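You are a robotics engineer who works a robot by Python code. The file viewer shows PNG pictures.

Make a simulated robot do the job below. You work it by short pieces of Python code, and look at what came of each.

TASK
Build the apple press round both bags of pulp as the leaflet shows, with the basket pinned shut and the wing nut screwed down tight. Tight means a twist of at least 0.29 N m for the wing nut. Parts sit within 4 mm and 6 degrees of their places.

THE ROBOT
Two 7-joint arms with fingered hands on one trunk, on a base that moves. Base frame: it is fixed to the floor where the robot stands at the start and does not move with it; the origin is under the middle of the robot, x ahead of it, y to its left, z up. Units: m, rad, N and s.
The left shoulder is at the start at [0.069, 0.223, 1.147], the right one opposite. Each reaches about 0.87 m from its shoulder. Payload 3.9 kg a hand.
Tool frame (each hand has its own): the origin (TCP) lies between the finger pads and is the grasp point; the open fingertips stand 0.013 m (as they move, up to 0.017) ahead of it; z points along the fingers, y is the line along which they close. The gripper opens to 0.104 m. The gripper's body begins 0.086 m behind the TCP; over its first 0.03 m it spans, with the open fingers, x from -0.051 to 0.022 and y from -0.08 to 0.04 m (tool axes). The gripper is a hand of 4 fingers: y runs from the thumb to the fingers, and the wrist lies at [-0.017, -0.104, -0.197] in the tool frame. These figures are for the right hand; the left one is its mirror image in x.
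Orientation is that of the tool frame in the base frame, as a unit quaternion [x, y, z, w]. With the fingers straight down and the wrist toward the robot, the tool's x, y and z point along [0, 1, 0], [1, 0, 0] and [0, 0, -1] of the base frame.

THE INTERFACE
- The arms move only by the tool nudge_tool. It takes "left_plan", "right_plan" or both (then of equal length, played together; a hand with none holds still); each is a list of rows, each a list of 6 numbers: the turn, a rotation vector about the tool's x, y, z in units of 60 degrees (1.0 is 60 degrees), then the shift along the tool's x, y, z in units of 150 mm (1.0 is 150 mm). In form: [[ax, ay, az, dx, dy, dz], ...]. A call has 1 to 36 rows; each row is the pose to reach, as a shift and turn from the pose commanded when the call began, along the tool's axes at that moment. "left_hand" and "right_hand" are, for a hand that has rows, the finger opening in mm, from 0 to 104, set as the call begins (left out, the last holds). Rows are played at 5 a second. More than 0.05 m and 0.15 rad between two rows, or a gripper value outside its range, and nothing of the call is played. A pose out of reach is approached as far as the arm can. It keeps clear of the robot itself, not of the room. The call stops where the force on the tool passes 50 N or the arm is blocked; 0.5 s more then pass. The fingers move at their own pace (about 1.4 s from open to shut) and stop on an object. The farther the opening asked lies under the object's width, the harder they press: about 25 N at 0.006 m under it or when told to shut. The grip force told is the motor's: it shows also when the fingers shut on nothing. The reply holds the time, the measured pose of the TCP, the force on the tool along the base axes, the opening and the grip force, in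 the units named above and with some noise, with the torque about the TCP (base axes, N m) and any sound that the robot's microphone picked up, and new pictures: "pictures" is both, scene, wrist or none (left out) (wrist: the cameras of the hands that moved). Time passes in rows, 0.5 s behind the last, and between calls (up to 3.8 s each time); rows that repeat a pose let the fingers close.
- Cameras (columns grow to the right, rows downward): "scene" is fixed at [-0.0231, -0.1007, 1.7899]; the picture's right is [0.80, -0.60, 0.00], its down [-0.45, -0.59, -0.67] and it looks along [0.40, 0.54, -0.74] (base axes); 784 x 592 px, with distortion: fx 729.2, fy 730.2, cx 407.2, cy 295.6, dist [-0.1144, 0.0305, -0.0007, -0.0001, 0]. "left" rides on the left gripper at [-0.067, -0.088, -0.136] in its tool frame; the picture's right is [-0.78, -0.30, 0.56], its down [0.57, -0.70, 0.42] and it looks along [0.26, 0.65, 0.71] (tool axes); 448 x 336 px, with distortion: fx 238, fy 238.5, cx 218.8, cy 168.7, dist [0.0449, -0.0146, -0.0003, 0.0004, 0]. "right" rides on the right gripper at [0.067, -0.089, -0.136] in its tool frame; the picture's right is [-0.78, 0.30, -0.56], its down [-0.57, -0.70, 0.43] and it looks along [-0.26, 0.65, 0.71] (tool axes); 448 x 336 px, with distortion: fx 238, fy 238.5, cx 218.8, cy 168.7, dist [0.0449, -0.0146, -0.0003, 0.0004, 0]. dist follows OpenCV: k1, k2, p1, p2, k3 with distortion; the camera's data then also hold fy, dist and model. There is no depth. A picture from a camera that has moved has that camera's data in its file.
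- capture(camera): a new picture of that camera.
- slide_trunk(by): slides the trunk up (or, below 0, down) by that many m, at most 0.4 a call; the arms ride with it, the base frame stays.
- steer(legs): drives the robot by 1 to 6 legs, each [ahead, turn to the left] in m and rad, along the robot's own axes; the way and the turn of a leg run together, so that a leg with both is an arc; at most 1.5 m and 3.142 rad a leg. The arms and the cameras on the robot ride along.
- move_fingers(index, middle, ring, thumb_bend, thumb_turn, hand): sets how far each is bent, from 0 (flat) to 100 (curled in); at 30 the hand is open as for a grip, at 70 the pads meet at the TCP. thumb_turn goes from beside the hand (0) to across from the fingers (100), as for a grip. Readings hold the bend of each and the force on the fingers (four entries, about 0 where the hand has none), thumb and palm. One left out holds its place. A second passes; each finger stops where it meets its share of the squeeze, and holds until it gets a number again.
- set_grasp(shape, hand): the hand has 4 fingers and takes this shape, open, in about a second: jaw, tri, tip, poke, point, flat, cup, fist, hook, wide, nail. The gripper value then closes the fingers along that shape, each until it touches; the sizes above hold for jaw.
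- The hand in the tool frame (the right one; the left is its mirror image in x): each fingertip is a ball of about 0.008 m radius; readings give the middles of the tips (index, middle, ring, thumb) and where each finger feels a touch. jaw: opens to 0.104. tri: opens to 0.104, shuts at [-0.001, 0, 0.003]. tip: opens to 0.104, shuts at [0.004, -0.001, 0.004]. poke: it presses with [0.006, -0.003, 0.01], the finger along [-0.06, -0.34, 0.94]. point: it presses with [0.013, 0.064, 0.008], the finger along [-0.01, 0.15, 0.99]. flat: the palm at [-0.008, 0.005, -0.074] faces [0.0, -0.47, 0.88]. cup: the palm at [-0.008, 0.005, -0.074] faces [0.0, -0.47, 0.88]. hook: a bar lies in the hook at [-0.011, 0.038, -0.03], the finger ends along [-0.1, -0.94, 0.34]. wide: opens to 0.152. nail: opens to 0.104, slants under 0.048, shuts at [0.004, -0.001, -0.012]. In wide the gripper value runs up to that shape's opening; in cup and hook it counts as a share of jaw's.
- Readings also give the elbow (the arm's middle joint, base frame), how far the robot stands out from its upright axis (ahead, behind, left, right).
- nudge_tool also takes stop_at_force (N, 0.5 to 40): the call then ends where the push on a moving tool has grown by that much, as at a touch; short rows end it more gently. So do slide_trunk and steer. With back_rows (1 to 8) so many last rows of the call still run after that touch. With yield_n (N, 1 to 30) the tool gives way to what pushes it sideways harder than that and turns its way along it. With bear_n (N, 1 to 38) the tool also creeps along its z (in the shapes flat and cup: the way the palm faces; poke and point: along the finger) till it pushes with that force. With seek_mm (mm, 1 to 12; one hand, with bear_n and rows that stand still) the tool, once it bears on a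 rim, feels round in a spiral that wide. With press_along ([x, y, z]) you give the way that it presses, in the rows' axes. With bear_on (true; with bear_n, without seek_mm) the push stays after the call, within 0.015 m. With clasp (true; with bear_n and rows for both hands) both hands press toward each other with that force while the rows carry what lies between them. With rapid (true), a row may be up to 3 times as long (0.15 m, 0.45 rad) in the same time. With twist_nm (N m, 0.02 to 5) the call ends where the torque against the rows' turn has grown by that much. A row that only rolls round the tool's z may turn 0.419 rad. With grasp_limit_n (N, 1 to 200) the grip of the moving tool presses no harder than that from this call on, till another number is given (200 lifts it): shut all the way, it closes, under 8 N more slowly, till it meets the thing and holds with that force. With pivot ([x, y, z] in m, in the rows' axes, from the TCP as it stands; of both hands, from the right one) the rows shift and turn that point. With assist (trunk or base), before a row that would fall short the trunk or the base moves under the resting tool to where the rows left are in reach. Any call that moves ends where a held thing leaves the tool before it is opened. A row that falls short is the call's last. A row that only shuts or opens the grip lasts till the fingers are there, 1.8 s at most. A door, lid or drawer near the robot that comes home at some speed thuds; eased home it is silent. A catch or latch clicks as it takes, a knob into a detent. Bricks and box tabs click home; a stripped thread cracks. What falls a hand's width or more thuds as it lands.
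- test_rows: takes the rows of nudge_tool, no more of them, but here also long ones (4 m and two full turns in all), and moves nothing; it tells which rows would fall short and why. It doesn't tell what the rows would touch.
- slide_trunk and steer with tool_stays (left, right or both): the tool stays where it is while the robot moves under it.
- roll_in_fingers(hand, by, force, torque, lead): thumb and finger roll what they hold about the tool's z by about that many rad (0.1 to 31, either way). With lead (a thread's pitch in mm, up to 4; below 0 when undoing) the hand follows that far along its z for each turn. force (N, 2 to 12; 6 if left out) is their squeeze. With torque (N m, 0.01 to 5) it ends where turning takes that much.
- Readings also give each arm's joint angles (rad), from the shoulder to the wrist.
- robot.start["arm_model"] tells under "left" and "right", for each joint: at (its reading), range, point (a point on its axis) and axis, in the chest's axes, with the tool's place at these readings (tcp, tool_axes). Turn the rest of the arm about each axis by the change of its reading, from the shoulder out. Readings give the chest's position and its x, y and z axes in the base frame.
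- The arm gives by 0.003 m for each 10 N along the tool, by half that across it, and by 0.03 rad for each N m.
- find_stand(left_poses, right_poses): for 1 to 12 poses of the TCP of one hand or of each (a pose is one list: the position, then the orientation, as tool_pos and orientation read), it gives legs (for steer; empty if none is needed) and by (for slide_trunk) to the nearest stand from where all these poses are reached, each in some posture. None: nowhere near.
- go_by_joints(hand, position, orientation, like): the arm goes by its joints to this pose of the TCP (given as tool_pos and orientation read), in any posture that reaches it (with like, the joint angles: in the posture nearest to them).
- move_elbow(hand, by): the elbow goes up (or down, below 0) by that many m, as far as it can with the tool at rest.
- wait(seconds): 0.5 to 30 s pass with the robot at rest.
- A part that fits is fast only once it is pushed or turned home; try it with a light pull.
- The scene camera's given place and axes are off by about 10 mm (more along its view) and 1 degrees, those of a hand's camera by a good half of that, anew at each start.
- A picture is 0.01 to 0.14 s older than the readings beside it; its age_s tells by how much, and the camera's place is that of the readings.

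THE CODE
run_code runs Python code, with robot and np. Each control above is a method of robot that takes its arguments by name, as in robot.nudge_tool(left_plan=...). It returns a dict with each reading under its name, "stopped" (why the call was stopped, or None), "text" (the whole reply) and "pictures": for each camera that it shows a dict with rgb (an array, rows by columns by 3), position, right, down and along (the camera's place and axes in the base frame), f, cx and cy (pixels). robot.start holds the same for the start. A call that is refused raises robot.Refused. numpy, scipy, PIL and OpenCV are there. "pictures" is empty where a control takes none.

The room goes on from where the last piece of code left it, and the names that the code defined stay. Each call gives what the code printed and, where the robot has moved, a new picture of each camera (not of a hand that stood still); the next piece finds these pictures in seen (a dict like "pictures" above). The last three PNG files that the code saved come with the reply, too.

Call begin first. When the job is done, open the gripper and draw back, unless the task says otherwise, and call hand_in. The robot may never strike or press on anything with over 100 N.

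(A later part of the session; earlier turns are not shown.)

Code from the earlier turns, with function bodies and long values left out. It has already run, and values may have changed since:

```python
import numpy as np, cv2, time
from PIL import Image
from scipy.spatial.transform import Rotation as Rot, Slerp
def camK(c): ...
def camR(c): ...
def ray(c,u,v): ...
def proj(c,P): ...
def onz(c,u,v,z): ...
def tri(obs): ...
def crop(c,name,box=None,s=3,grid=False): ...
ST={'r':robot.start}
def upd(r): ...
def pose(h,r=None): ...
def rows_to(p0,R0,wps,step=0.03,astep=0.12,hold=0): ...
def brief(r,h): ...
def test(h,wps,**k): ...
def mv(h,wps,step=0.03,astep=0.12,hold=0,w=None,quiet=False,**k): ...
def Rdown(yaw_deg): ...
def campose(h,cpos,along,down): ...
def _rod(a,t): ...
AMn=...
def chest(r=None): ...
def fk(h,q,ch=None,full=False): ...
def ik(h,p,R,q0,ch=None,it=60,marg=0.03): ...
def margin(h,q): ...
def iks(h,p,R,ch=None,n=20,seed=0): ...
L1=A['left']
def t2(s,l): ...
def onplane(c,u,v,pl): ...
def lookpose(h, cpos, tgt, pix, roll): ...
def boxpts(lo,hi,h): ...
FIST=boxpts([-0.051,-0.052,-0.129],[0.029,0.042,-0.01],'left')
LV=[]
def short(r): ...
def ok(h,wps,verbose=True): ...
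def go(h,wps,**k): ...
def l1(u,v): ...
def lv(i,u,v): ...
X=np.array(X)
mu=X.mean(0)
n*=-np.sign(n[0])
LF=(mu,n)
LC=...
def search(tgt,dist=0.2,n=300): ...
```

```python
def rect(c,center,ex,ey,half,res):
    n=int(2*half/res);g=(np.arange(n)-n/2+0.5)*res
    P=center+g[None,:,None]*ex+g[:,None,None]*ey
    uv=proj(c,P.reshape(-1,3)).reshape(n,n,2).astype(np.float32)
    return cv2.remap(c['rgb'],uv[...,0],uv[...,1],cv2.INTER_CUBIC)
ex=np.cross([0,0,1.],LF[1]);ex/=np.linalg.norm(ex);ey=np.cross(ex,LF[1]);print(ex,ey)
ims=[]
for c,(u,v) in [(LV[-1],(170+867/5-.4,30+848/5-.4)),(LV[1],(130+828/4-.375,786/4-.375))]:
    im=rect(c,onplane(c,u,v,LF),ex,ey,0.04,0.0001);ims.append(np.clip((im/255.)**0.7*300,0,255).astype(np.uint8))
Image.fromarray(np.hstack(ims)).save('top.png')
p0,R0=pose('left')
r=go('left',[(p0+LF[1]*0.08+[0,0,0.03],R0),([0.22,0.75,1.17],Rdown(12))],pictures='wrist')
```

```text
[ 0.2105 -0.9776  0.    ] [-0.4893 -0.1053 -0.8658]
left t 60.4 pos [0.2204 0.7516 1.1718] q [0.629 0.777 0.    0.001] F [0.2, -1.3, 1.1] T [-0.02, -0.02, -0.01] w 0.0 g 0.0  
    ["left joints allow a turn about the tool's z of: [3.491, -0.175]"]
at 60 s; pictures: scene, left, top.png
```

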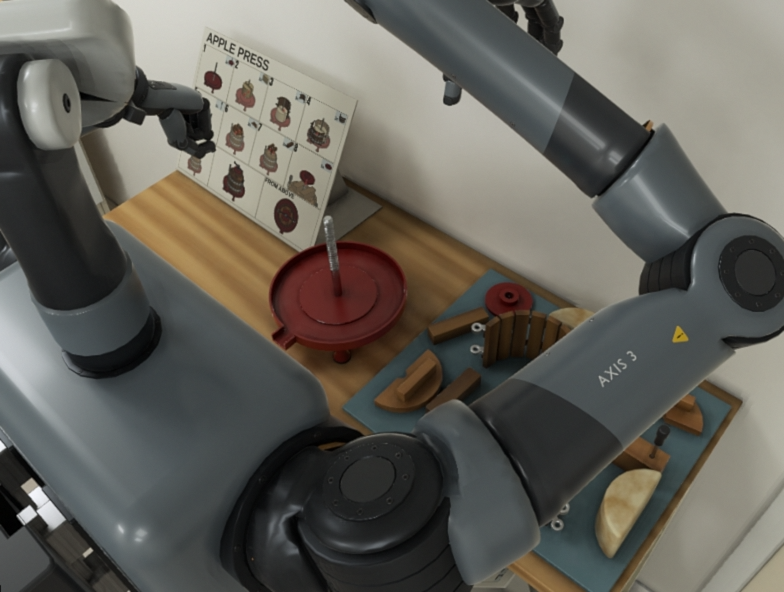

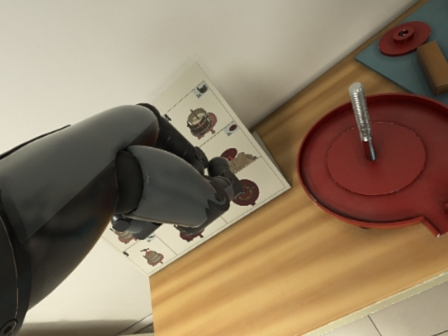

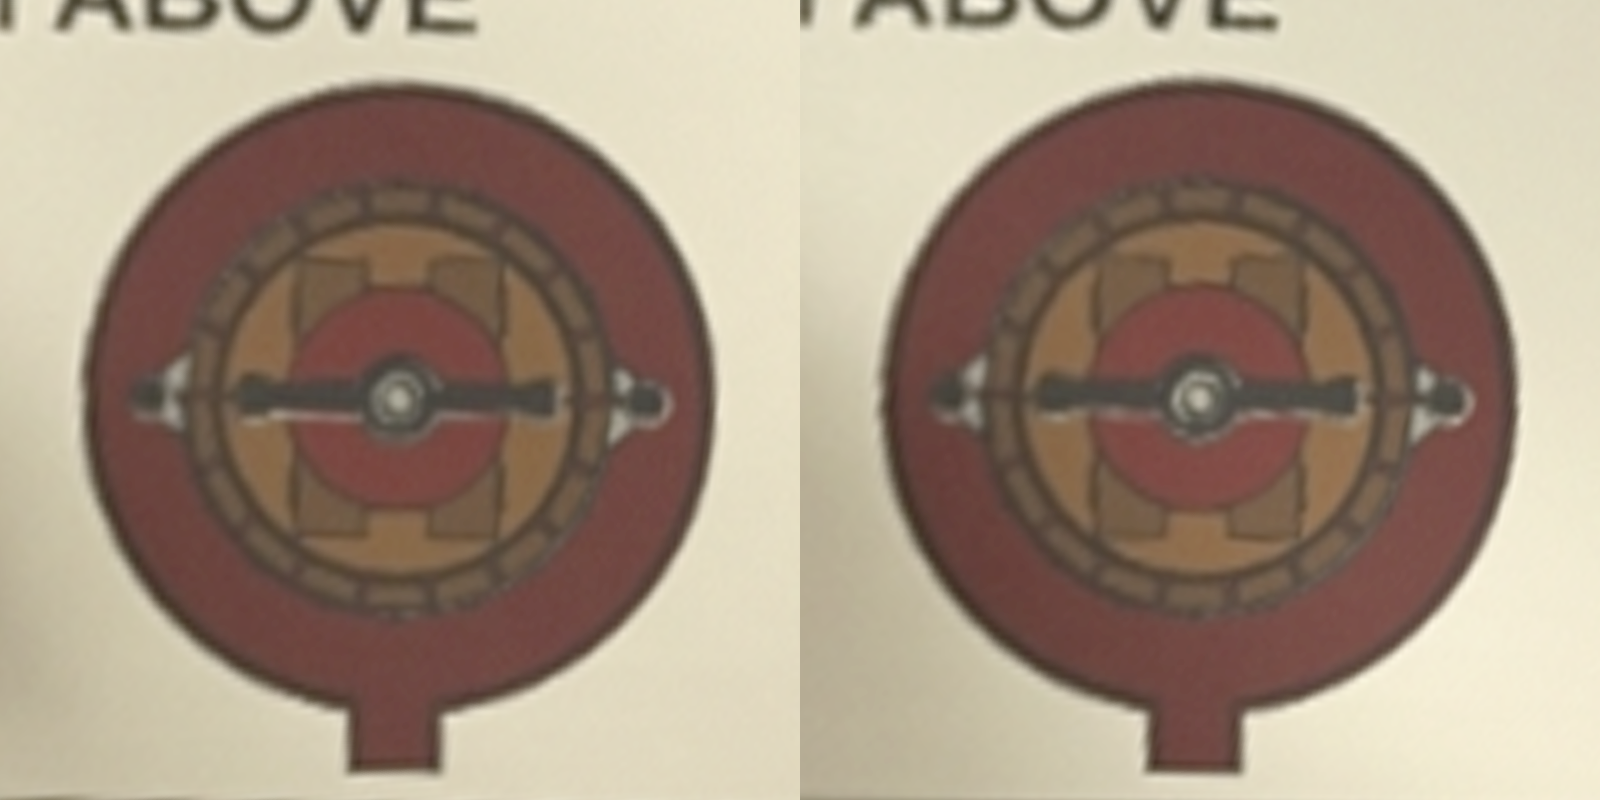

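```python
HD=np.radians(12.0);RT=Rot.from_rotvec([0,0,HD])
def W(n,t,z): return RT.apply([n,t,z])
def TW(p): return RT.inv().apply(p)
def Rd(psi): return Rdown(12+psi)
ENV={'parts_top':0.965,'press':np.array([0.365,0.607]),'press_top':0.93,'press_r':0.13}
def env_d(P,skip=()):
    P=np.atleast_2d(P);Q=TW(P);d={}
    def box(lo,hi):
        e=np.maximum(np.array(lo)-Q,Q-np.array(hi));return np.linalg.norm(np.maximum(e,0),axis=1)+np.minimum(e.max(1),0)
    def cyl(c,r,z0,z1):
        e=np.c_[np.linalg.norm(P[:,:2]-c,axis=1)-r,np.maximum(z0-P[:,2],P[:,2]-z1)];return np.linalg.norm(np.maximum(e,0),axis=1)+np.minimum(e.max(1),0)
    d['table']=box([0.31,-0.1,0],[0.76,1.1,0.86]);d['wall']=0.745-Q[:,0]
    d['parts']=box([0.35,-0.07,0.8],[0.74,0.4,ENV['parts_top']])
    d['spindle']=cyl(ENV['press'],0.008,0.8,1.12);d['tray']=cyl(ENV['press'],ENV['press_r'],0.8,ENV['press_top'])
    d['leaf']=np.maximum(box([0.52,0.655,0.8],[0.75,1.09,1.135]),(P-LF[0])@LF[1])
    return {k:v for k,v in d.items() if k not in skip}
def handpts(h,shape='fist'):
    # spheres (x,y,z,r) for the right hand
    S=[[-0.017,-0.104,-0.197,0.05],[-0.015,-0.07,-0.15,0.042],[-0.015,-0.04,-0.115,0.04],[-0.015,-0.01,-0.09,0.036],[-0.015,0.015,-0.07,0.033],[0.067,-0.089,-0.14,0.022],[0.04,-0.1,-0.165,0.02]]
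    if shape=='fist': S+=[[-0.012,0.01,-0.045,0.037],[0.01,-0.02,-0.035,0.022]]
    else: S+=[[x,y,z,0.012] for x in(0.012,-0.011,-0.035) for y,z in((0.06,0.002),(0.06,-0.025),(0.045,-0.05))]+[[0,-0.06,0,0.012],[0,-0.056,-0.03,0.015],[0,-0.045,-0.06,0.022]]
    S=np.array(S)
    if h=='left':S[:,0]*=-1
    return S
def clear(h,q,shape='fist',skip=(),ch=None):
    p,R,pts,_=fk(h,q,ch,True);S=handpts(h,shape)
    P=[p+S[:,:3]@R.T];rr=[S[:,3]]
    for a,b,rad in((pts[1],pts[3],0.06),(pts[3],pts[5],0.05)):
        P.append(a+np.linspace(0,1,8)[:,None]*(b-a));rr.append(np.full(8,rad))
    P=np.vstack(P);rr=np.concatenate(rr);d=env_d(P,skip)
    k=min(d,key=lambda k:(d[k]-rr).min());return (d[k]-rr).min(),k
def pathcheck(h,wps,shape='fist',skip=(),q0=None,p0=None):
    pp,RR=p0 or pose(h);q=np.array(ST['r'][h+'_joint angles'] if q0 is None else q0);worst=(9,'');em=0
    for p1,R1 in wps:
        p1=np.array(p1);dr=(RR.inv()*R1).as_rotvec();n=max(1,int(np.ceil(max(np.linalg.norm(p1-pp)/0.03,np.linalg.norm(dr)/0.15))))
        for i in range(1,n+1):
            q,e=ik(h,pp+(p1-pp)*i/n,RR*Rot.from_rotvec(dr*i/n),q,it=15);em=max(em,e)
            worst=min(worst,clear(h,q,shape,skip))
        pp,RR=p1,R1
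    return worst,em,q
PICS=[]
def snap(h,tag=''):
    r=upd(robot.capture(camera=h));c=r['pictures'][h];c['cam']=h;c['tag']=tag
    if h!='scene': c['tp'],c['tR']=pose(h,r);c['tips']=np.array(r[h+'_fingertips'])
    PICS.append(c);return c
c=snap('left');print(c['tR'].inv().apply(c['position']-c['tp']),c['tR'].inv().as_matrix()@camR(c),ST['r']['time'])
c=snap('left');print(c['tR'].inv().apply(c['position']-c['tp']),c['position'],c['tp'],ST['r']['time'])
c=snap('left');print(c['tR'].inv().apply(c['position']-c['tp']),c['position'],c['tp'])
c=snap('right');print(c['tR'].inv().apply(c['position']-c['tp']),c['tR'].inv().as_matrix()@camR(c))
print(clear('left',ST['r']['left_joint angles']),fk('left',ST['r']['left_joint angles'])[0],pose('left')[0])
```

```text
Traceback (most recent call last):
  File "code25", line 47, in <module>
    c=snap('left');print(c['tR'].inv().apply(c['position']-c['tp']),c['tR'].inv().as_matrix()@camR(c),ST['r']['time'])
  File "code25", line 45, in snap
    if h!='scene': c['tp'],c['tR']=pose(h,r);c['tips']=np.array(r[h+'_fingertips'])
                                   ~~~~^^^^^
  File "code4", line 6, in pose
    r=r or ST['r']; return np.array(r[h+'_tool_pos'],float),Rot.from_quat(r[h+'_orientation'])
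                                    ~^^^^^^^^^^^^^^^
KeyError: 'left_tool_pos'
at 60 s; pictures: none, as the robot has not moved
```

```python
print(ST['r'].keys(),ST['r']['text'])
upd(robot.wait(seconds=0.5))
def snap(h,tag='',wait=False):
    if wait: upd(robot.wait(seconds=0.5))
    c=robot.capture(camera=h)['pictures'][h];c['cam']=h;c['tag']=tag
    if h!='scene': c['tp'],c['tR']=pose(h);c['tips']=np.array(ST['r'][h+'_fingertips'])
    PICS.append(c);return c
for i in range(3):
    c=snap('left',wait=True);print(c['tR'].inv().apply(c['position']-c['tp']),c['position'],c['tp'],c['along'],ST['r']['time'])
print(c['tR'].inv().as_matrix()@camR(c))
for i in range(3):
    c=snap('right',wait=True);print(c['tR'].inv().apply(c['position']-c['tp']),c['position'],c['tp'],c['along'])
print(c['tR'].inv().as_matrix()@camR(c))
print(clear('left',ST['r']['left_joint angles']),fk('left',ST['r']['left_joint angles'])[0],pose('left')[0])
```

```text
dict_keys(['stopped', 'text', 'taken', 'pictures']) taken
[-0.0664 -0.0904 -0.137 ] [0.1463 0.6677 1.3092] [0.2209 0.7511 1.172 ] [ 0.5794  0.3925 -0.7143] 61.4
[-0.0665 -0.0899 -0.1373] [0.1463 0.6678 1.3092] [0.2208 0.7512 1.1719] [ 0.5794  0.3925 -0.7143] 61.9
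[-0.0666 -0.09   -0.1373] [0.1462 0.6678 1.3092] [0.2208 0.7513 1.1719] [ 0.5794  0.3925 -0.7143] 62.5
[[-0.7761  0.572   0.2655]
 [-0.2967 -0.7026  0.6466]
 [ 0.5564  0.4232  0.7151]]
[ 0.0669 -0.0891 -0.1355] [0.3252 0.4159 1.544 ] [0.4262 0.3684 1.4087] [ 0.6894 -0.1261 -0.7133]
[ 0.0669 -0.0891 -0.1355] [0.3252 0.4159 1.544 ] [0.4262 0.3684 1.4087] [ 0.6894 -0.1261 -0.7133]
[ 0.0669 -0.0891 -0.1355] [0.3252 0.4159 1.544 ] [0.4262 0.3684 1.4087] [ 0.6894 -0.1261 -0.7134]
[[-0.7768 -0.5723 -0.263 ]
 [ 0.2965 -0.7007  0.649 ]
 [-0.5557  0.4261  0.714 ]]
(np.float64(0.187110908215596), 'spindle') [0.2198 0.7513 1.1721] [0.2208 0.7512 1.1719]
at 64 s; pictures: scene
```

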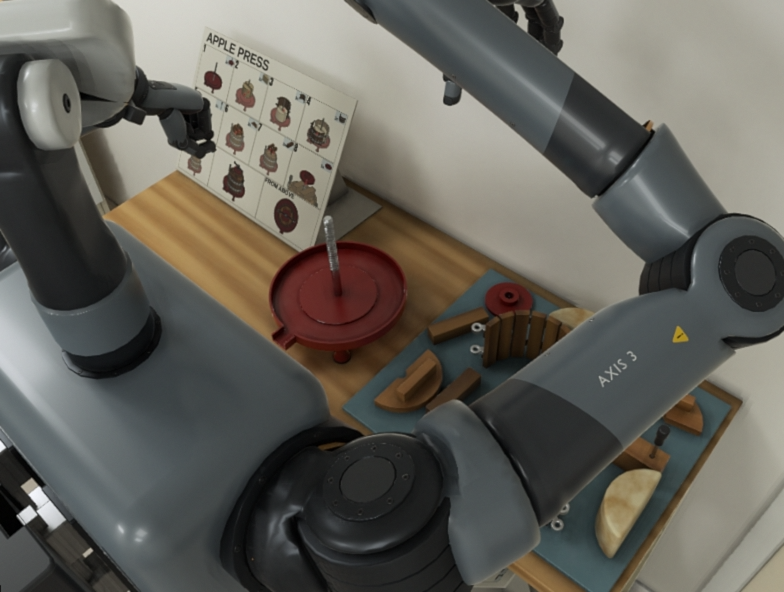

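```python
t0=time.time()
for i in range(8):
    r=upd(robot.wait(seconds=3));cl=robot.capture(camera='left')['pictures']['left'];cr=robot.capture(camera='right')['pictures']['right']
    print(r['time'],np.array(r['left_tool_pos']),cl['position'],np.array(r['right_tool_pos']),cr['position'],np.array(r['chest position']),r['left_ft_force'])
print(time.time()-t0)
```

```text
67.0 [0.2208 0.7512 1.1719] [0.1462 0.6678 1.3092] [0.4262 0.3684 1.4088] [0.3252 0.4159 1.544 ] [-0.0634  0.245   1.3455] [0.4, 0.2, -0.4]
70.0 [0.2208 0.7512 1.1719] [0.1462 0.6678 1.3092] [0.4262 0.3684 1.4087] [0.3252 0.4159 1.544 ] [-0.0634  0.245   1.3455] [-1.0, 0.5, 0.3]
73.0 [0.2208 0.7512 1.1719] [0.1462 0.6678 1.3092] [0.4262 0.3684 1.4087] [0.3253 0.4159 1.544 ] [-0.0634  0.245   1.3455] [0.6, 0.8, -0.7]
76.0 [0.2208 0.7512 1.1719] [0.1462 0.6678 1.3092] [0.4262 0.3684 1.4088] [0.3252 0.4159 1.544 ] [-0.0634  0.245   1.3455] [-0.5, 0.0, -0.1]
79.0 [0.2208 0.7512 1.1719] [0.1462 0.6678 1.3092] [0.4262 0.3684 1.4087] [0.3253 0.4159 1.544 ] [-0.0634  0.245   1.3455] [0.4, 0.1, 0.0]
82.0 [0.2208 0.7512 1.1719] [0.1462 0.6678 1.3092] [0.4262 0.3684 1.4087] [0.3252 0.4159 1.544 ] [-0.0634  0.245   1.3455] [0.8, 0.2, 0.6]
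85.0 [0.2208 0.7512 1.1719] [0.1462 0.6678 1.3092] [0.4262 0.3684 1.4087] [0.3253 0.4159 1.544 ] [-0.0634  0.245   1.3455] [-0.2, 0.1, -0.3]
88.0 [0.2208 0.7512 1.1719] [0.1462 0.6678 1.3092] [0.4262 0.3684 1.4088] [0.3252 0.4159 1.544 ] [-0.0634  0.245   1.3455] [0.2, 0.4, -0.3]
36.4177508354187
at 88 s; pictures: scene
```

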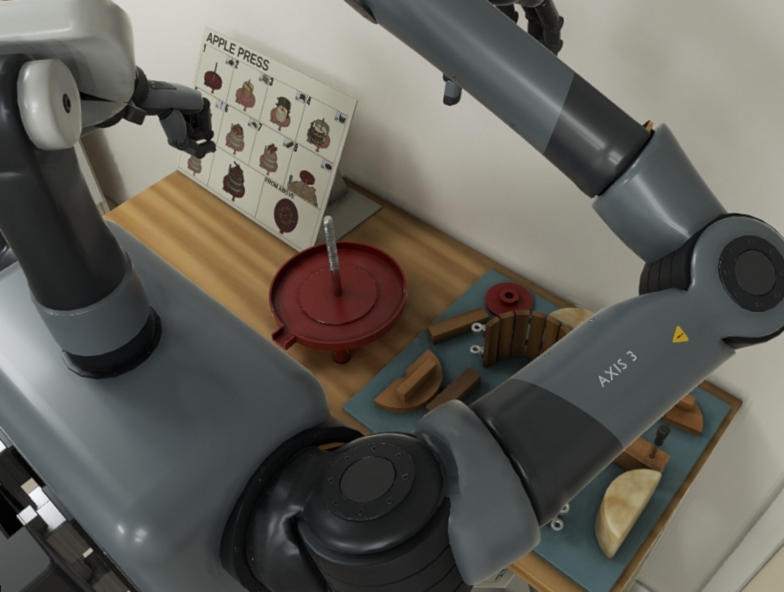

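```python
def findlook(h,cpos,tgt,n=60,jit=0.02,shape='fist',minclear=0.04,rolls=(-3.14,3.14),seed=0,via=None,skip=(),pixr=None):
    rng=np.random.default_rng(seed);q0=np.array(ST['r'][h+'_joint angles']);res=[];R0=pose(h)[1]
    for i in range(n):
        pix=(rng.uniform(300,345),rng.uniform(110,190)) if pixr is None else (rng.uniform(*pixr[0]),rng.uniform(*pixr[1]))
        if h=='right':pix=(448-pix[0],pix[1])
        p,R=lookpose(h,np.array(cpos)+rng.normal(0,jit,3),tgt,pix,rng.uniform(*rolls))
        if (R0.inv()*R).magnitude()>2.4: continue
        q,e=ik(h,p,R,q0,it=30,marg=0.08)
        if e>1e-3 or q[3]<0.4: continue
        cl=clear(h,q,shape,skip)[0]
        if cl<minclear: continue
        res.append((np.linalg.norm(q-q0),p,R))
    res.sort(key=lambda x:x[0]);p0=pose(h)[0]
    for _,p,R in res[:6]:
        Rm=R0*Rot.from_rotvec((R0.inv()*R).as_rotvec()/2)
        for up in (None,0.06,0.12,0.2):
            wps=[(p,R)] if up is None else [(p0*0.8+p*0.2+[0,0,up],R0*Rot.from_rotvec((R0.inv()*R).as_rotvec()*0.2)),(p0*0.2+p*0.8+[0,0,up],R0*Rot.from_rotvec((R0.inv()*R).as_rotvec()*0.8)),(p,R)]
            w,em,q=pathcheck(h,wps,shape,skip)
            if w[0]>min(minclear,clear(h,q0,shape,skip)[0])-0.008 and em<2e-3 and len(rows_to(*pose(h),wps,0.04,0.14))<34 and ok(h,wps,False): return wps
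    return None
def look(h,cpos,tgt,tag='',**k):
    wps=findlook(h,cpos,tgt,**k)
    if wps is None: print('no view',tag);return None
    r=go(h,wps,step=0.04,astep=0.14,hold=2,quiet=True);c=snap(h,tag,wait=True)
    print(len(PICS)-1,tag,'tcp',TW(c['tp']),'off',c['tR'].inv().apply(c['position']-c['tp']),'q',ST['r'][h+'_joint angles'])
    return c
def sheet(idx,name,cols=2,s=2):
    ims=[cv2.putText(cv2.resize(PICS[i]['rgb'],(448*s,336*s),interpolation=cv2.INTER_CUBIC),str(i),(5,25),0,0.9,(255,0,0),2) for i in idx]
    while len(ims)%cols: ims.append(ims[0]*0)
    Image.fromarray(np.vstack([np.hstack(ims[i:i+cols]) for i in range(0,len(ims),cols)])).save(name)
n0=len(PICS)
PC=W(0.483,0.518,0.95)
look('left',W(0.25,0.62,1.15),PC,'press1')
look('left',W(0.22,0.5,1.02),PC+[0,0,0.02],'press2')
look('left',W(0.3,0.38,1.2),PC,'press3')
look('left',W(0.35,0.35,1.2),W(0.52,0.3,0.87),'parts1')
sheet(range(n0,len(PICS)),'a.png')
```

```text
6 press1 tcp [0.3714 0.6816 1.018 ] off [-0.0678 -0.0877 -0.1374] q [-0.826, 0.86, 0.44, 2.241, 1.358, -0.642, -0.077]
7 press2 tcp [0.3624 0.6068 0.9762] off [-0.0675 -0.0888 -0.137 ] q [-0.887, 0.63, -0.188, 2.164, 0.991, 0.588, -0.422]
8 press3 tcp [0.3976 0.5041 1.0986] off [-0.068  -0.0885 -0.1384] q [-0.326, 0.169, -0.543, 2.466, -0.801, -1.468, 0.291]
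9 parts1 tcp [0.3803 0.4261 1.0422] off [-0.0687 -0.0881 -0.1391] q [-0.209, 0.141, -0.513, 2.44, -0.316, -1.763, 0.527]
at 98 s; pictures: scene, left, a.png
```

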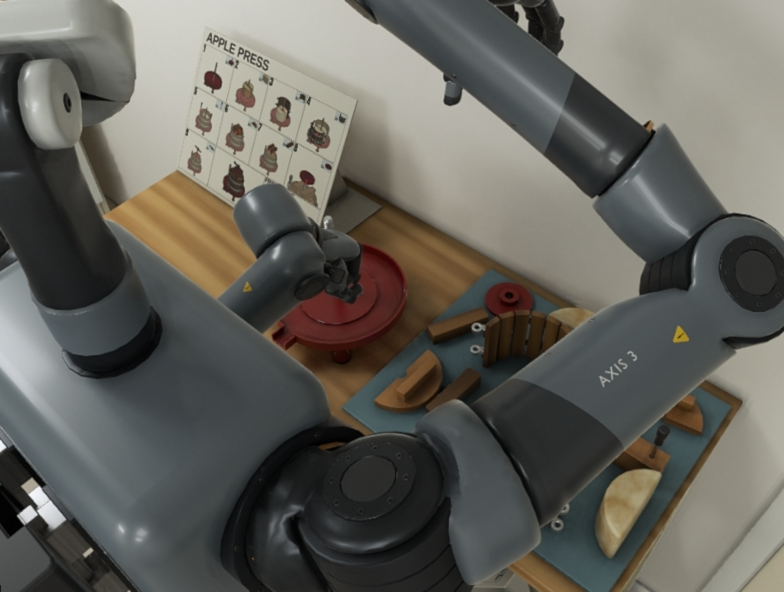

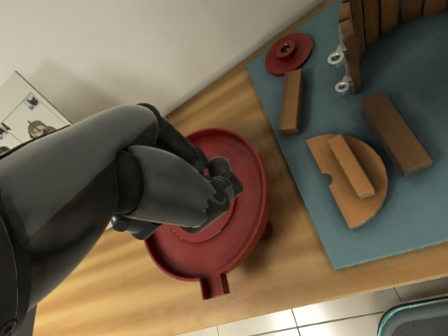

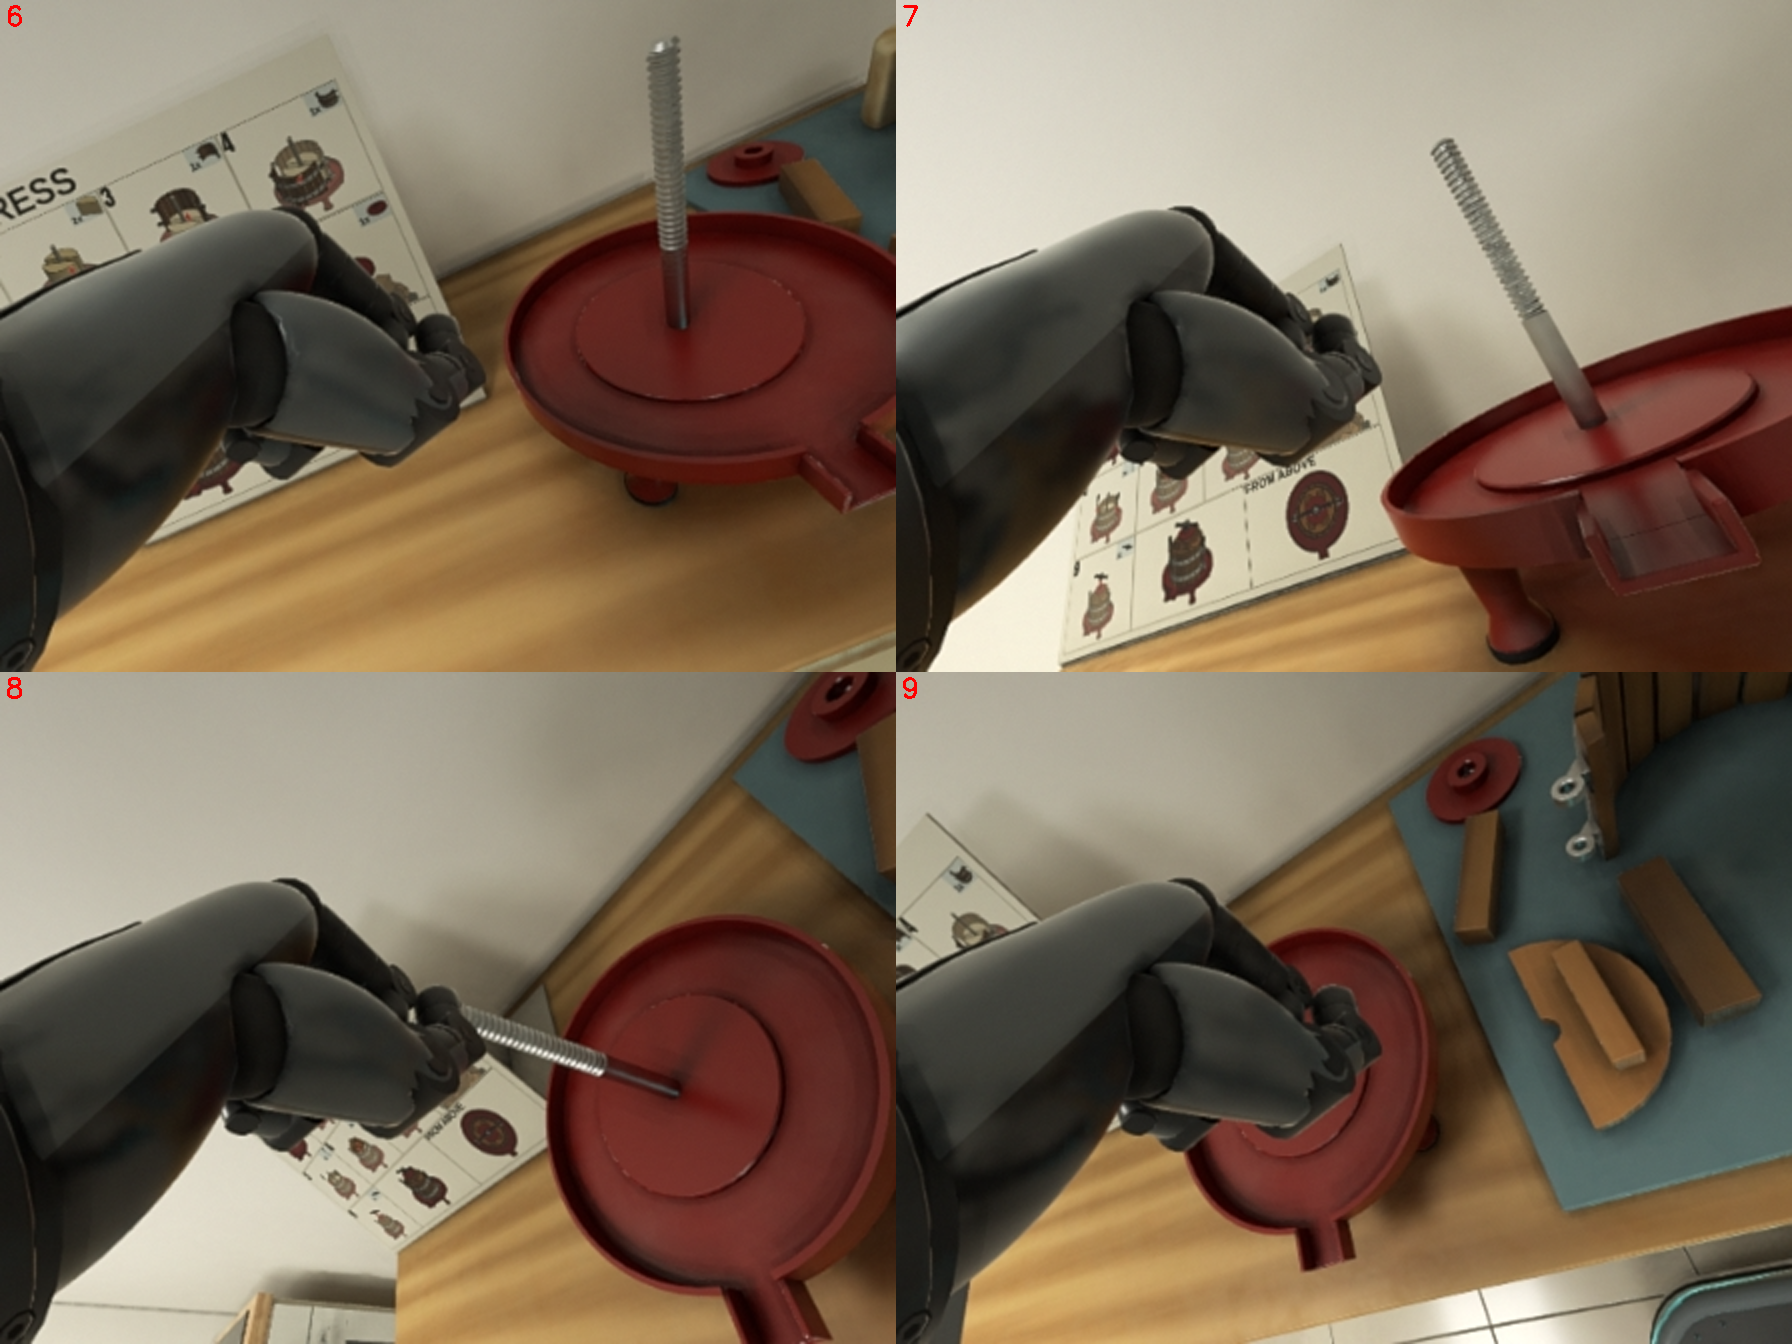

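```python
print(ST['r']['left_elbow'])
r=go('left',[(W(0.42,0.36,1.12),pose('left')[1])],quiet=True)
r=upd(robot.move_elbow(hand='left',by=0.15));print(r['left_elbow'],r['left_joint angles'],r['stopped'])
n0=len(PICS)
look('left',W(0.5,0.36,1.2),W(0.56,0.22,0.88),'parts2',n=100)
look('left',W(0.36,0.25,1.18),W(0.5,0.12,0.88),'parts3',n=100)
look('left',W(0.58,0.45,1.15),W(0.5,0.25,0.88),'parts4',n=100)
look('left',W(0.45,0.3,1.25),W(0.48,0.52,0.93),'press4',n=150)
sheet(range(n0,len(PICS)),'a.png')
```

```text
[-0.0824, 0.493, 1.0585]
[0.0953, 0.7116, 1.2223] [0.675, 0.939, -0.895, 2.503, 0.613, -1.871, 1.536] None
10 parts2 tcp [0.4767 0.3683 1.0531] off [-0.0672 -0.0898 -0.1384] q [0.476, 0.836, -0.606, 2.143, 0.951, -1.653, 1.635]
11 parts3 tcp [0.4173 0.2968 1.0272] off [-0.0669 -0.0893 -0.1381] q [0.51, 0.808, -0.911, 2.299, 0.663, -1.543, 1.447]
12 parts4 tcp [0.4765 0.3359 1.0424] off [-0.0651 -0.0895 -0.135 ] q [0.44, 0.691, -0.457, 1.972, 1.389, -1.756, 2.908]
13 press4 tcp [0.3874 0.4413 1.1129] off [-0.0678 -0.0899 -0.1382] q [1.365, 1.145, -1.424, 2.416, 1.461, -2.018, 2.686]
at 114 s; pictures: scene, left, a.png
```

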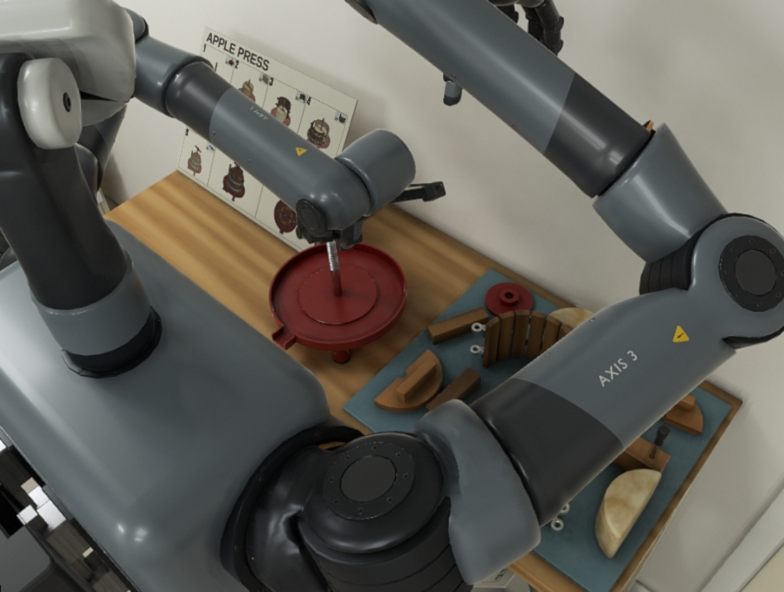

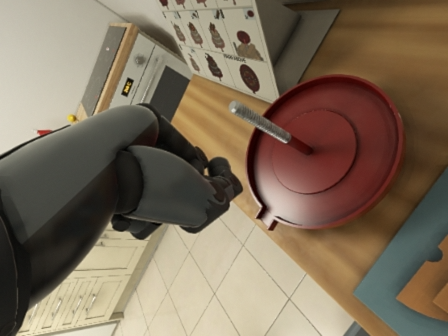

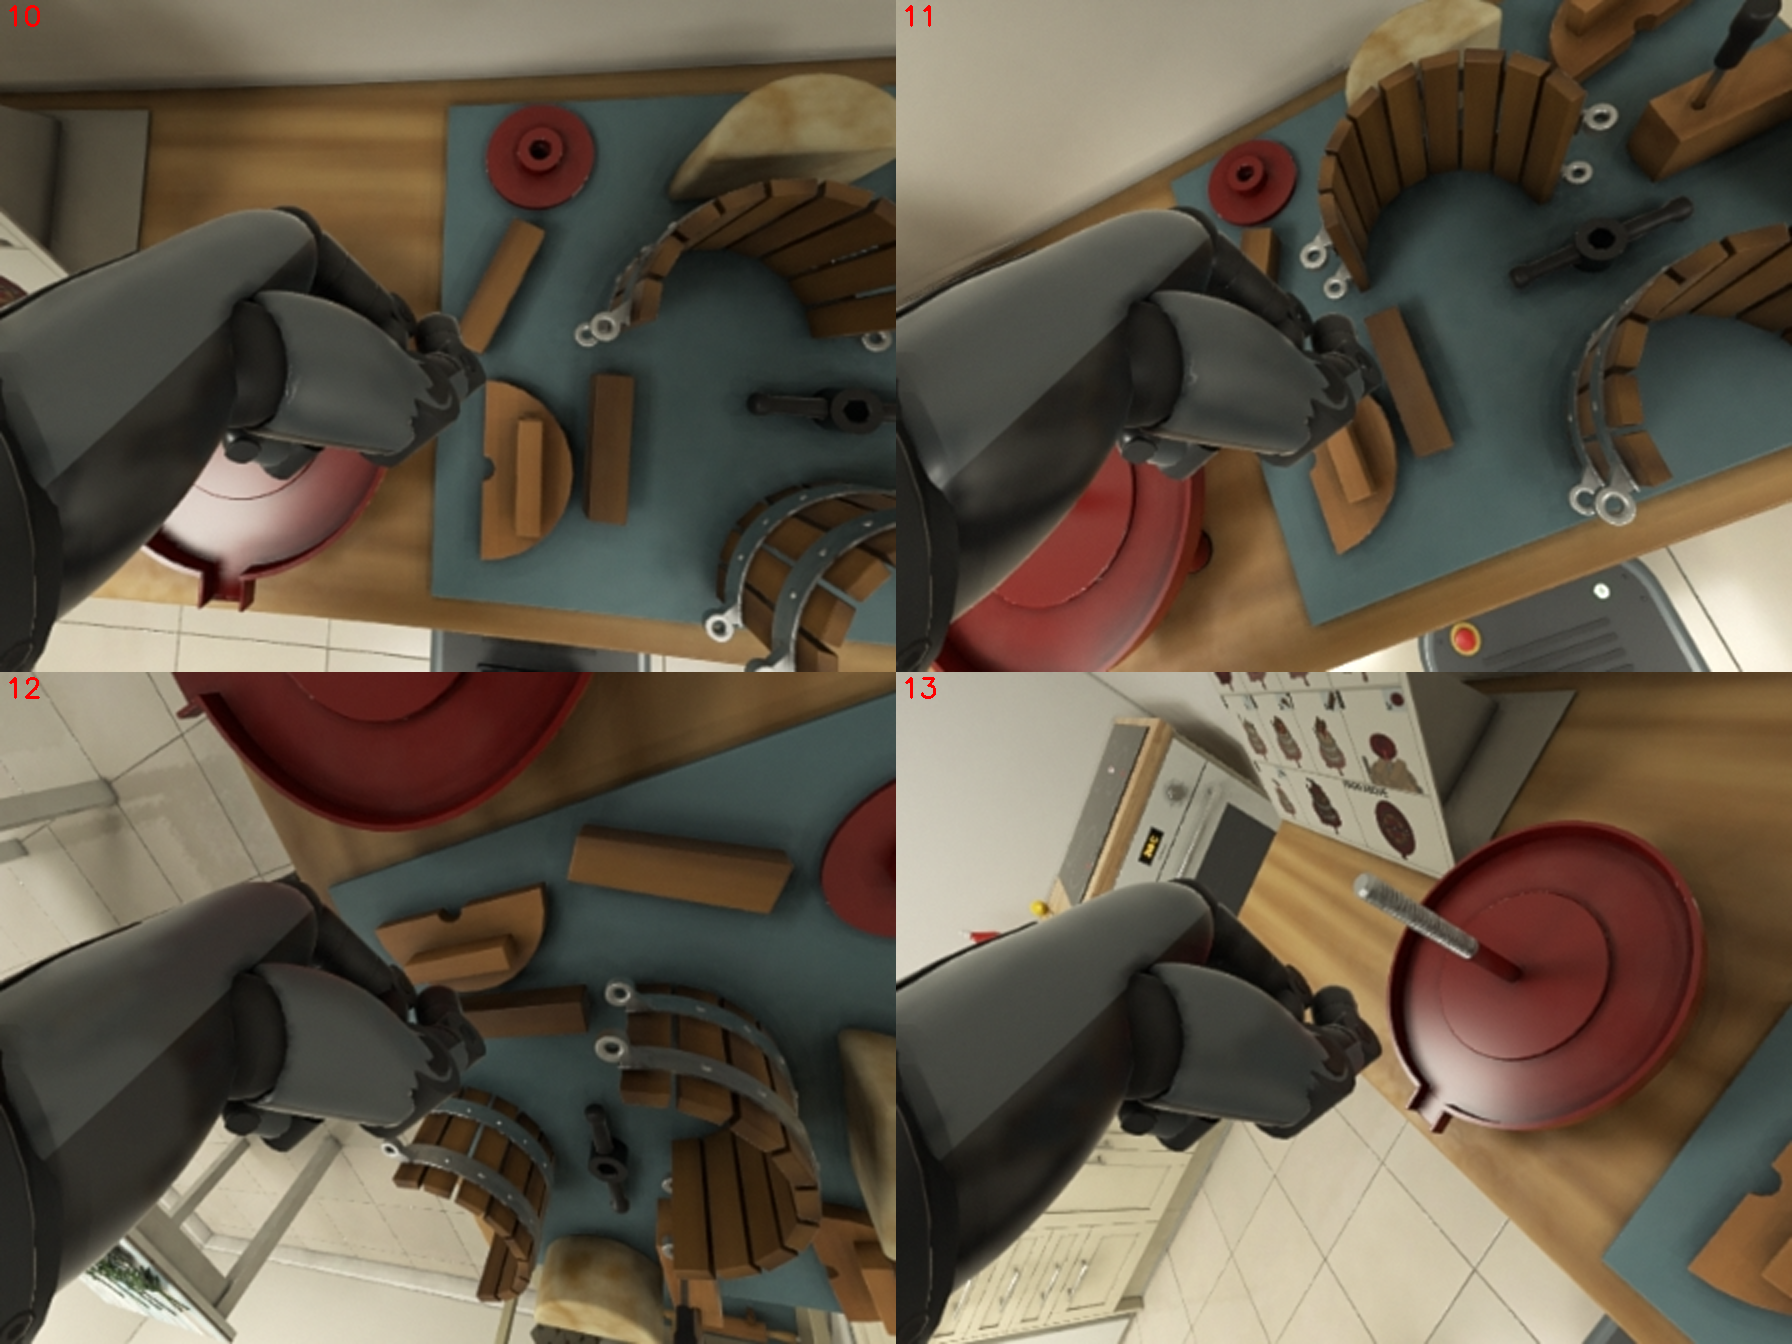

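```python
wps=[(W(0.38,0.46,1.19),Rd(20)),(W(0.33,0.68,1.2),Rd(10))]
print(pathcheck('left',wps))
r=go('left',wps,quiet=True);print(r['left_joint angles'],r['left_elbow'])
upd(robot.set_grasp(shape='fist',hand='right'))
n0=len(PICS)
look('right',W(0.42,0.02,1.3),W(0.52,0.15,0.88),'r1',n=100)
look('right',W(0.5,-0.08,1.17),W(0.6,0.05,0.88),'r2',n=100)
look('right',W(0.3,-0.06,1.14),W(0.47,0.05,0.88),'r3',n=100)
look('right',W(0.45,0.1,1.2),W(0.63,0.2,0.88),'r4',n=100)
sheet(range(n0,len(PICS)),'a.png')
```

```text
((np.float64(0.06695246099909871), 'spindle'), np.float64(0.08418970596120438), array([-0.1031,  0.603 ,  0.7428,  2.4833,  0.9131, -1.9771,  0.2227]))
left hand would fall short: row 2, 3, 4, 5, 6, 7, 8, 9, 10, 11, 12, 13 (row 2: joint 4, 6 at its end (1 is at the shoulder); short by 0.01 m and 0.105 rad; another posture of the arm reaches the last pose; with assist the robot looks for a place from which the rows are in reach)
Traceback (most recent call last):
  File "code30", line 4, in <module>
    r=go('left',wps,quiet=True);print(r['left_joint angles'],r['left_elbow'])
  File "code18", line 10, in go
    if not ok(h,wps): raise RuntimeError('path not in reach')
                      ^^^^^^^^^^^^^^^^^^^^^^^^^^^^^^^^^^^^^^^
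RuntimeError: path not in reach
at 114 s; pictures: scene
```

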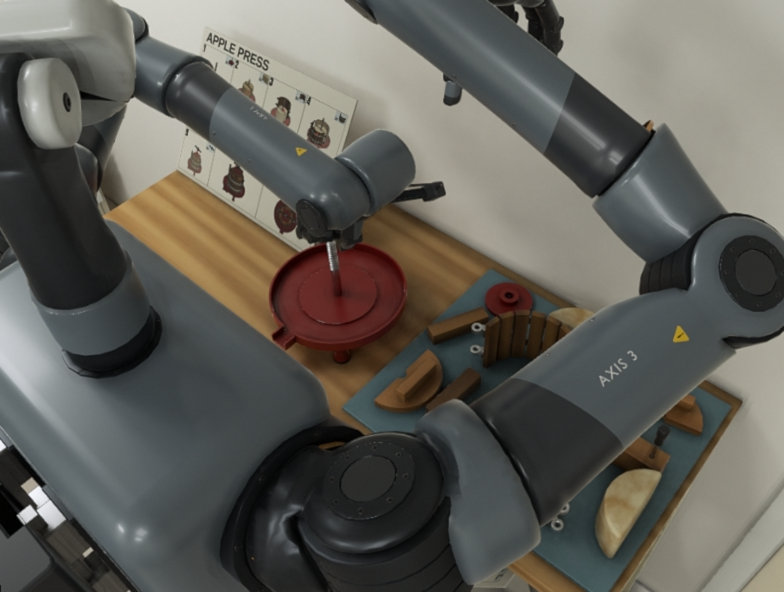

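```python
def jpath(h,qs,shape='fist',skip=()):
    wps=[];worst=(9,'')
    for a,b in zip(qs[:-1],qs[1:]):
        n=max(2,int(np.ceil(np.abs(b-a).max()/0.08)))
        for i in range(1,n+1):
            q=a+(b-a)*i/n;worst=min(worst,clear(h,q,shape,skip));p,R=fk(h,q);wps.append((p,Rot.from_matrix(R)))
    return wps,worst
def thin(p0,R0,wps,step=0.045,astep=0.14):
    out=[];pp,RR=p0,R0;last=None
    for p,R in wps:
        if last is not None and (np.linalg.norm(p-pp)>step or (RR.inv()*R).magnitude()>astep):
            out.append(last);pp,RR=last
        last=(p,R)
    out.append(last);return out
def plan(h,p,R,shape='fist',skip=(),minclear=0.03,tries=60,qgoal=None):
    p=np.array(p,float);q0=np.array(ST['r'][h+'_joint angles']);p0,R0=pose(h);rng=np.random.default_rng(0)
    mc=min(minclear,clear(h,q0,shape,skip)[0]-0.003)
    w,em,qd=pathcheck(h,[(p,R)],shape,skip)
    if qgoal is None and w[0]>mc and em<2e-3 and ok(h,[(p,R)],False): return [(p,R)]
    G=[]
    for i in range(12):
        q,e=ik(h,p,R,(q0 if qgoal is None else qgoal)+(rng.normal(0,0.5,7) if i else 0),marg=0.08)
        if e<1e-3:G.append(q)
    if not G: print('no ik');return None
    G.sort(key=lambda q:np.linalg.norm(q-(q0 if qgoal is None else qgoal)));rg=AMn[h]['rg'];nt=0
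    for i in range(tries):
        q1=G[0] if i<tries//2 else G[rng.integers(len(G))]
        qs=[q0,q1] if i==0 else [q0,np.clip((q0+q1)/2+rng.normal(0,0.1+0.3*i/tries,7),rg[:,0]+0.1,rg[:,1]-0.1),q1]
        wps,w=jpath(h,qs,shape,skip)
        if w[0]<min(mc,clear(h,q1,shape,skip)[0]-0.003): continue
        wps[-1]=(p,R);wps=thin(p0,R0,wps);nt+=1
        if okl(h,wps): return wps
        if nt>8:break
    print('no path');return None
def okl(h,wps,verbose=False):
    p0,R0=pose(h)
    if len(wps)>36: wps=[wps[int(round(i))] for i in np.linspace(0,len(wps)-1,36)]
    rows=rows_to(p0,R0,wps,step=10,astep=10)
    t=robot.test_rows(**{h+'_plan':rows})['text']
    if verbose and 'every row' not in t:print(t.split('\n')[0])
    return 'every row is in reach' in t
def dense(p0,R0,wps,step,astep):
    out=[];pp,RR=p0,R0
    for p1,R1 in wps:
        p1=np.array(p1,float);R1=RR if R1 is None else R1;dr=(RR.inv()*R1).as_rotvec()
        n=max(1,int(np.ceil(max(np.linalg.norm(p1-pp)/step,np.linalg.norm(dr)/astep)-1e-9)))
        out+=[(pp+(p1-pp)*i/n,RR*Rot.from_rotvec(dr*i/n)) for i in range(1,n+1)];pp,RR=p1,R1
    return out
def run(h,wps,step=0.046,astep=0.142,quiet=True,**k):
    D=dense(*pose(h),wps,step,astep);nch=int(np.ceil(len(D)/32));sz=int(np.ceil(len(D)/nch))
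    for i in range(0,len(D),sz):
        r=mv(h,D[i:i+sz],step=0.049,astep=0.148,quiet=quiet,**k)
        if r['stopped'] or short(r): brief(r,h);raise RuntimeError('stopped')
    return r
def goto(h,p,R,**k):
    wps=plan(h,p,R,**k)
    if wps is None: raise RuntimeError('no plan')
    return run(h,wps)
r=goto('left',W(0.36,0.72,1.17),Rd(10));brief(r,'left');print(r['left_joint angles'],r['left_elbow'])
```

```text
no ik
Traceback (most recent call last):
  File "code31", line 60, in <module>
    r=goto('left',W(0.36,0.72,1.17),Rd(10));brief(r,'left');print(r['left_joint angles'],r['left_elbow'])
  File "code31", line 58, in goto
    if wps is None: raise RuntimeError('no plan')
                    ^^^^^^^^^^^^^^^^^^^^^^^^^^^^^
RuntimeError: no plan
at 114 s; pictures: none, as the robot has not moved
```

```python
upd(robot.set_grasp(shape='fist',hand='right'))
n0=len(PICS)
look('right',W(0.42,0.02,1.3),W(0.52,0.15,0.88),'r1',n=100)
look('right',W(0.5,-0.08,1.17),W(0.6,0.05,0.88),'r2',n=100)
look('right',W(0.3,-0.06,1.14),W(0.47,0.05,0.88),'r3',n=100)
look('right',W(0.45,0.1,1.2),W(0.63,0.2,0.88),'r4',n=100)
sheet(range(n0,len(PICS)),'a.png')
```

```text
14 r1 tcp [0.4619 0.0008 1.1345] off [ 0.0676 -0.0882 -0.1367] q [0.805, 1.599, -0.833, 2.302, 1.417, -1.227, 0.881]
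15 r2 tcp [ 0.4803 -0.1071  1.054 ] off [ 0.0673 -0.0886 -0.1363] q [0.586, 1.667, -0.869, 1.963, 1.674, -0.96, 0.976]
16 r3 tcp [ 0.4283 -0.0965  1.0205] off [ 0.0666 -0.0897 -0.1357] q [0.305, 1.897, -0.967, 2.325, 0.752, -0.433, 0.784]
17 r4 tcp [0.5346 0.0618 1.0466] off [ 0.0673 -0.0907 -0.1357] q [0.367, 1.361, -0.85, 2.176, 0.471, -0.571, 1.293]
at 126 s; pictures: scene, right, a.png
```

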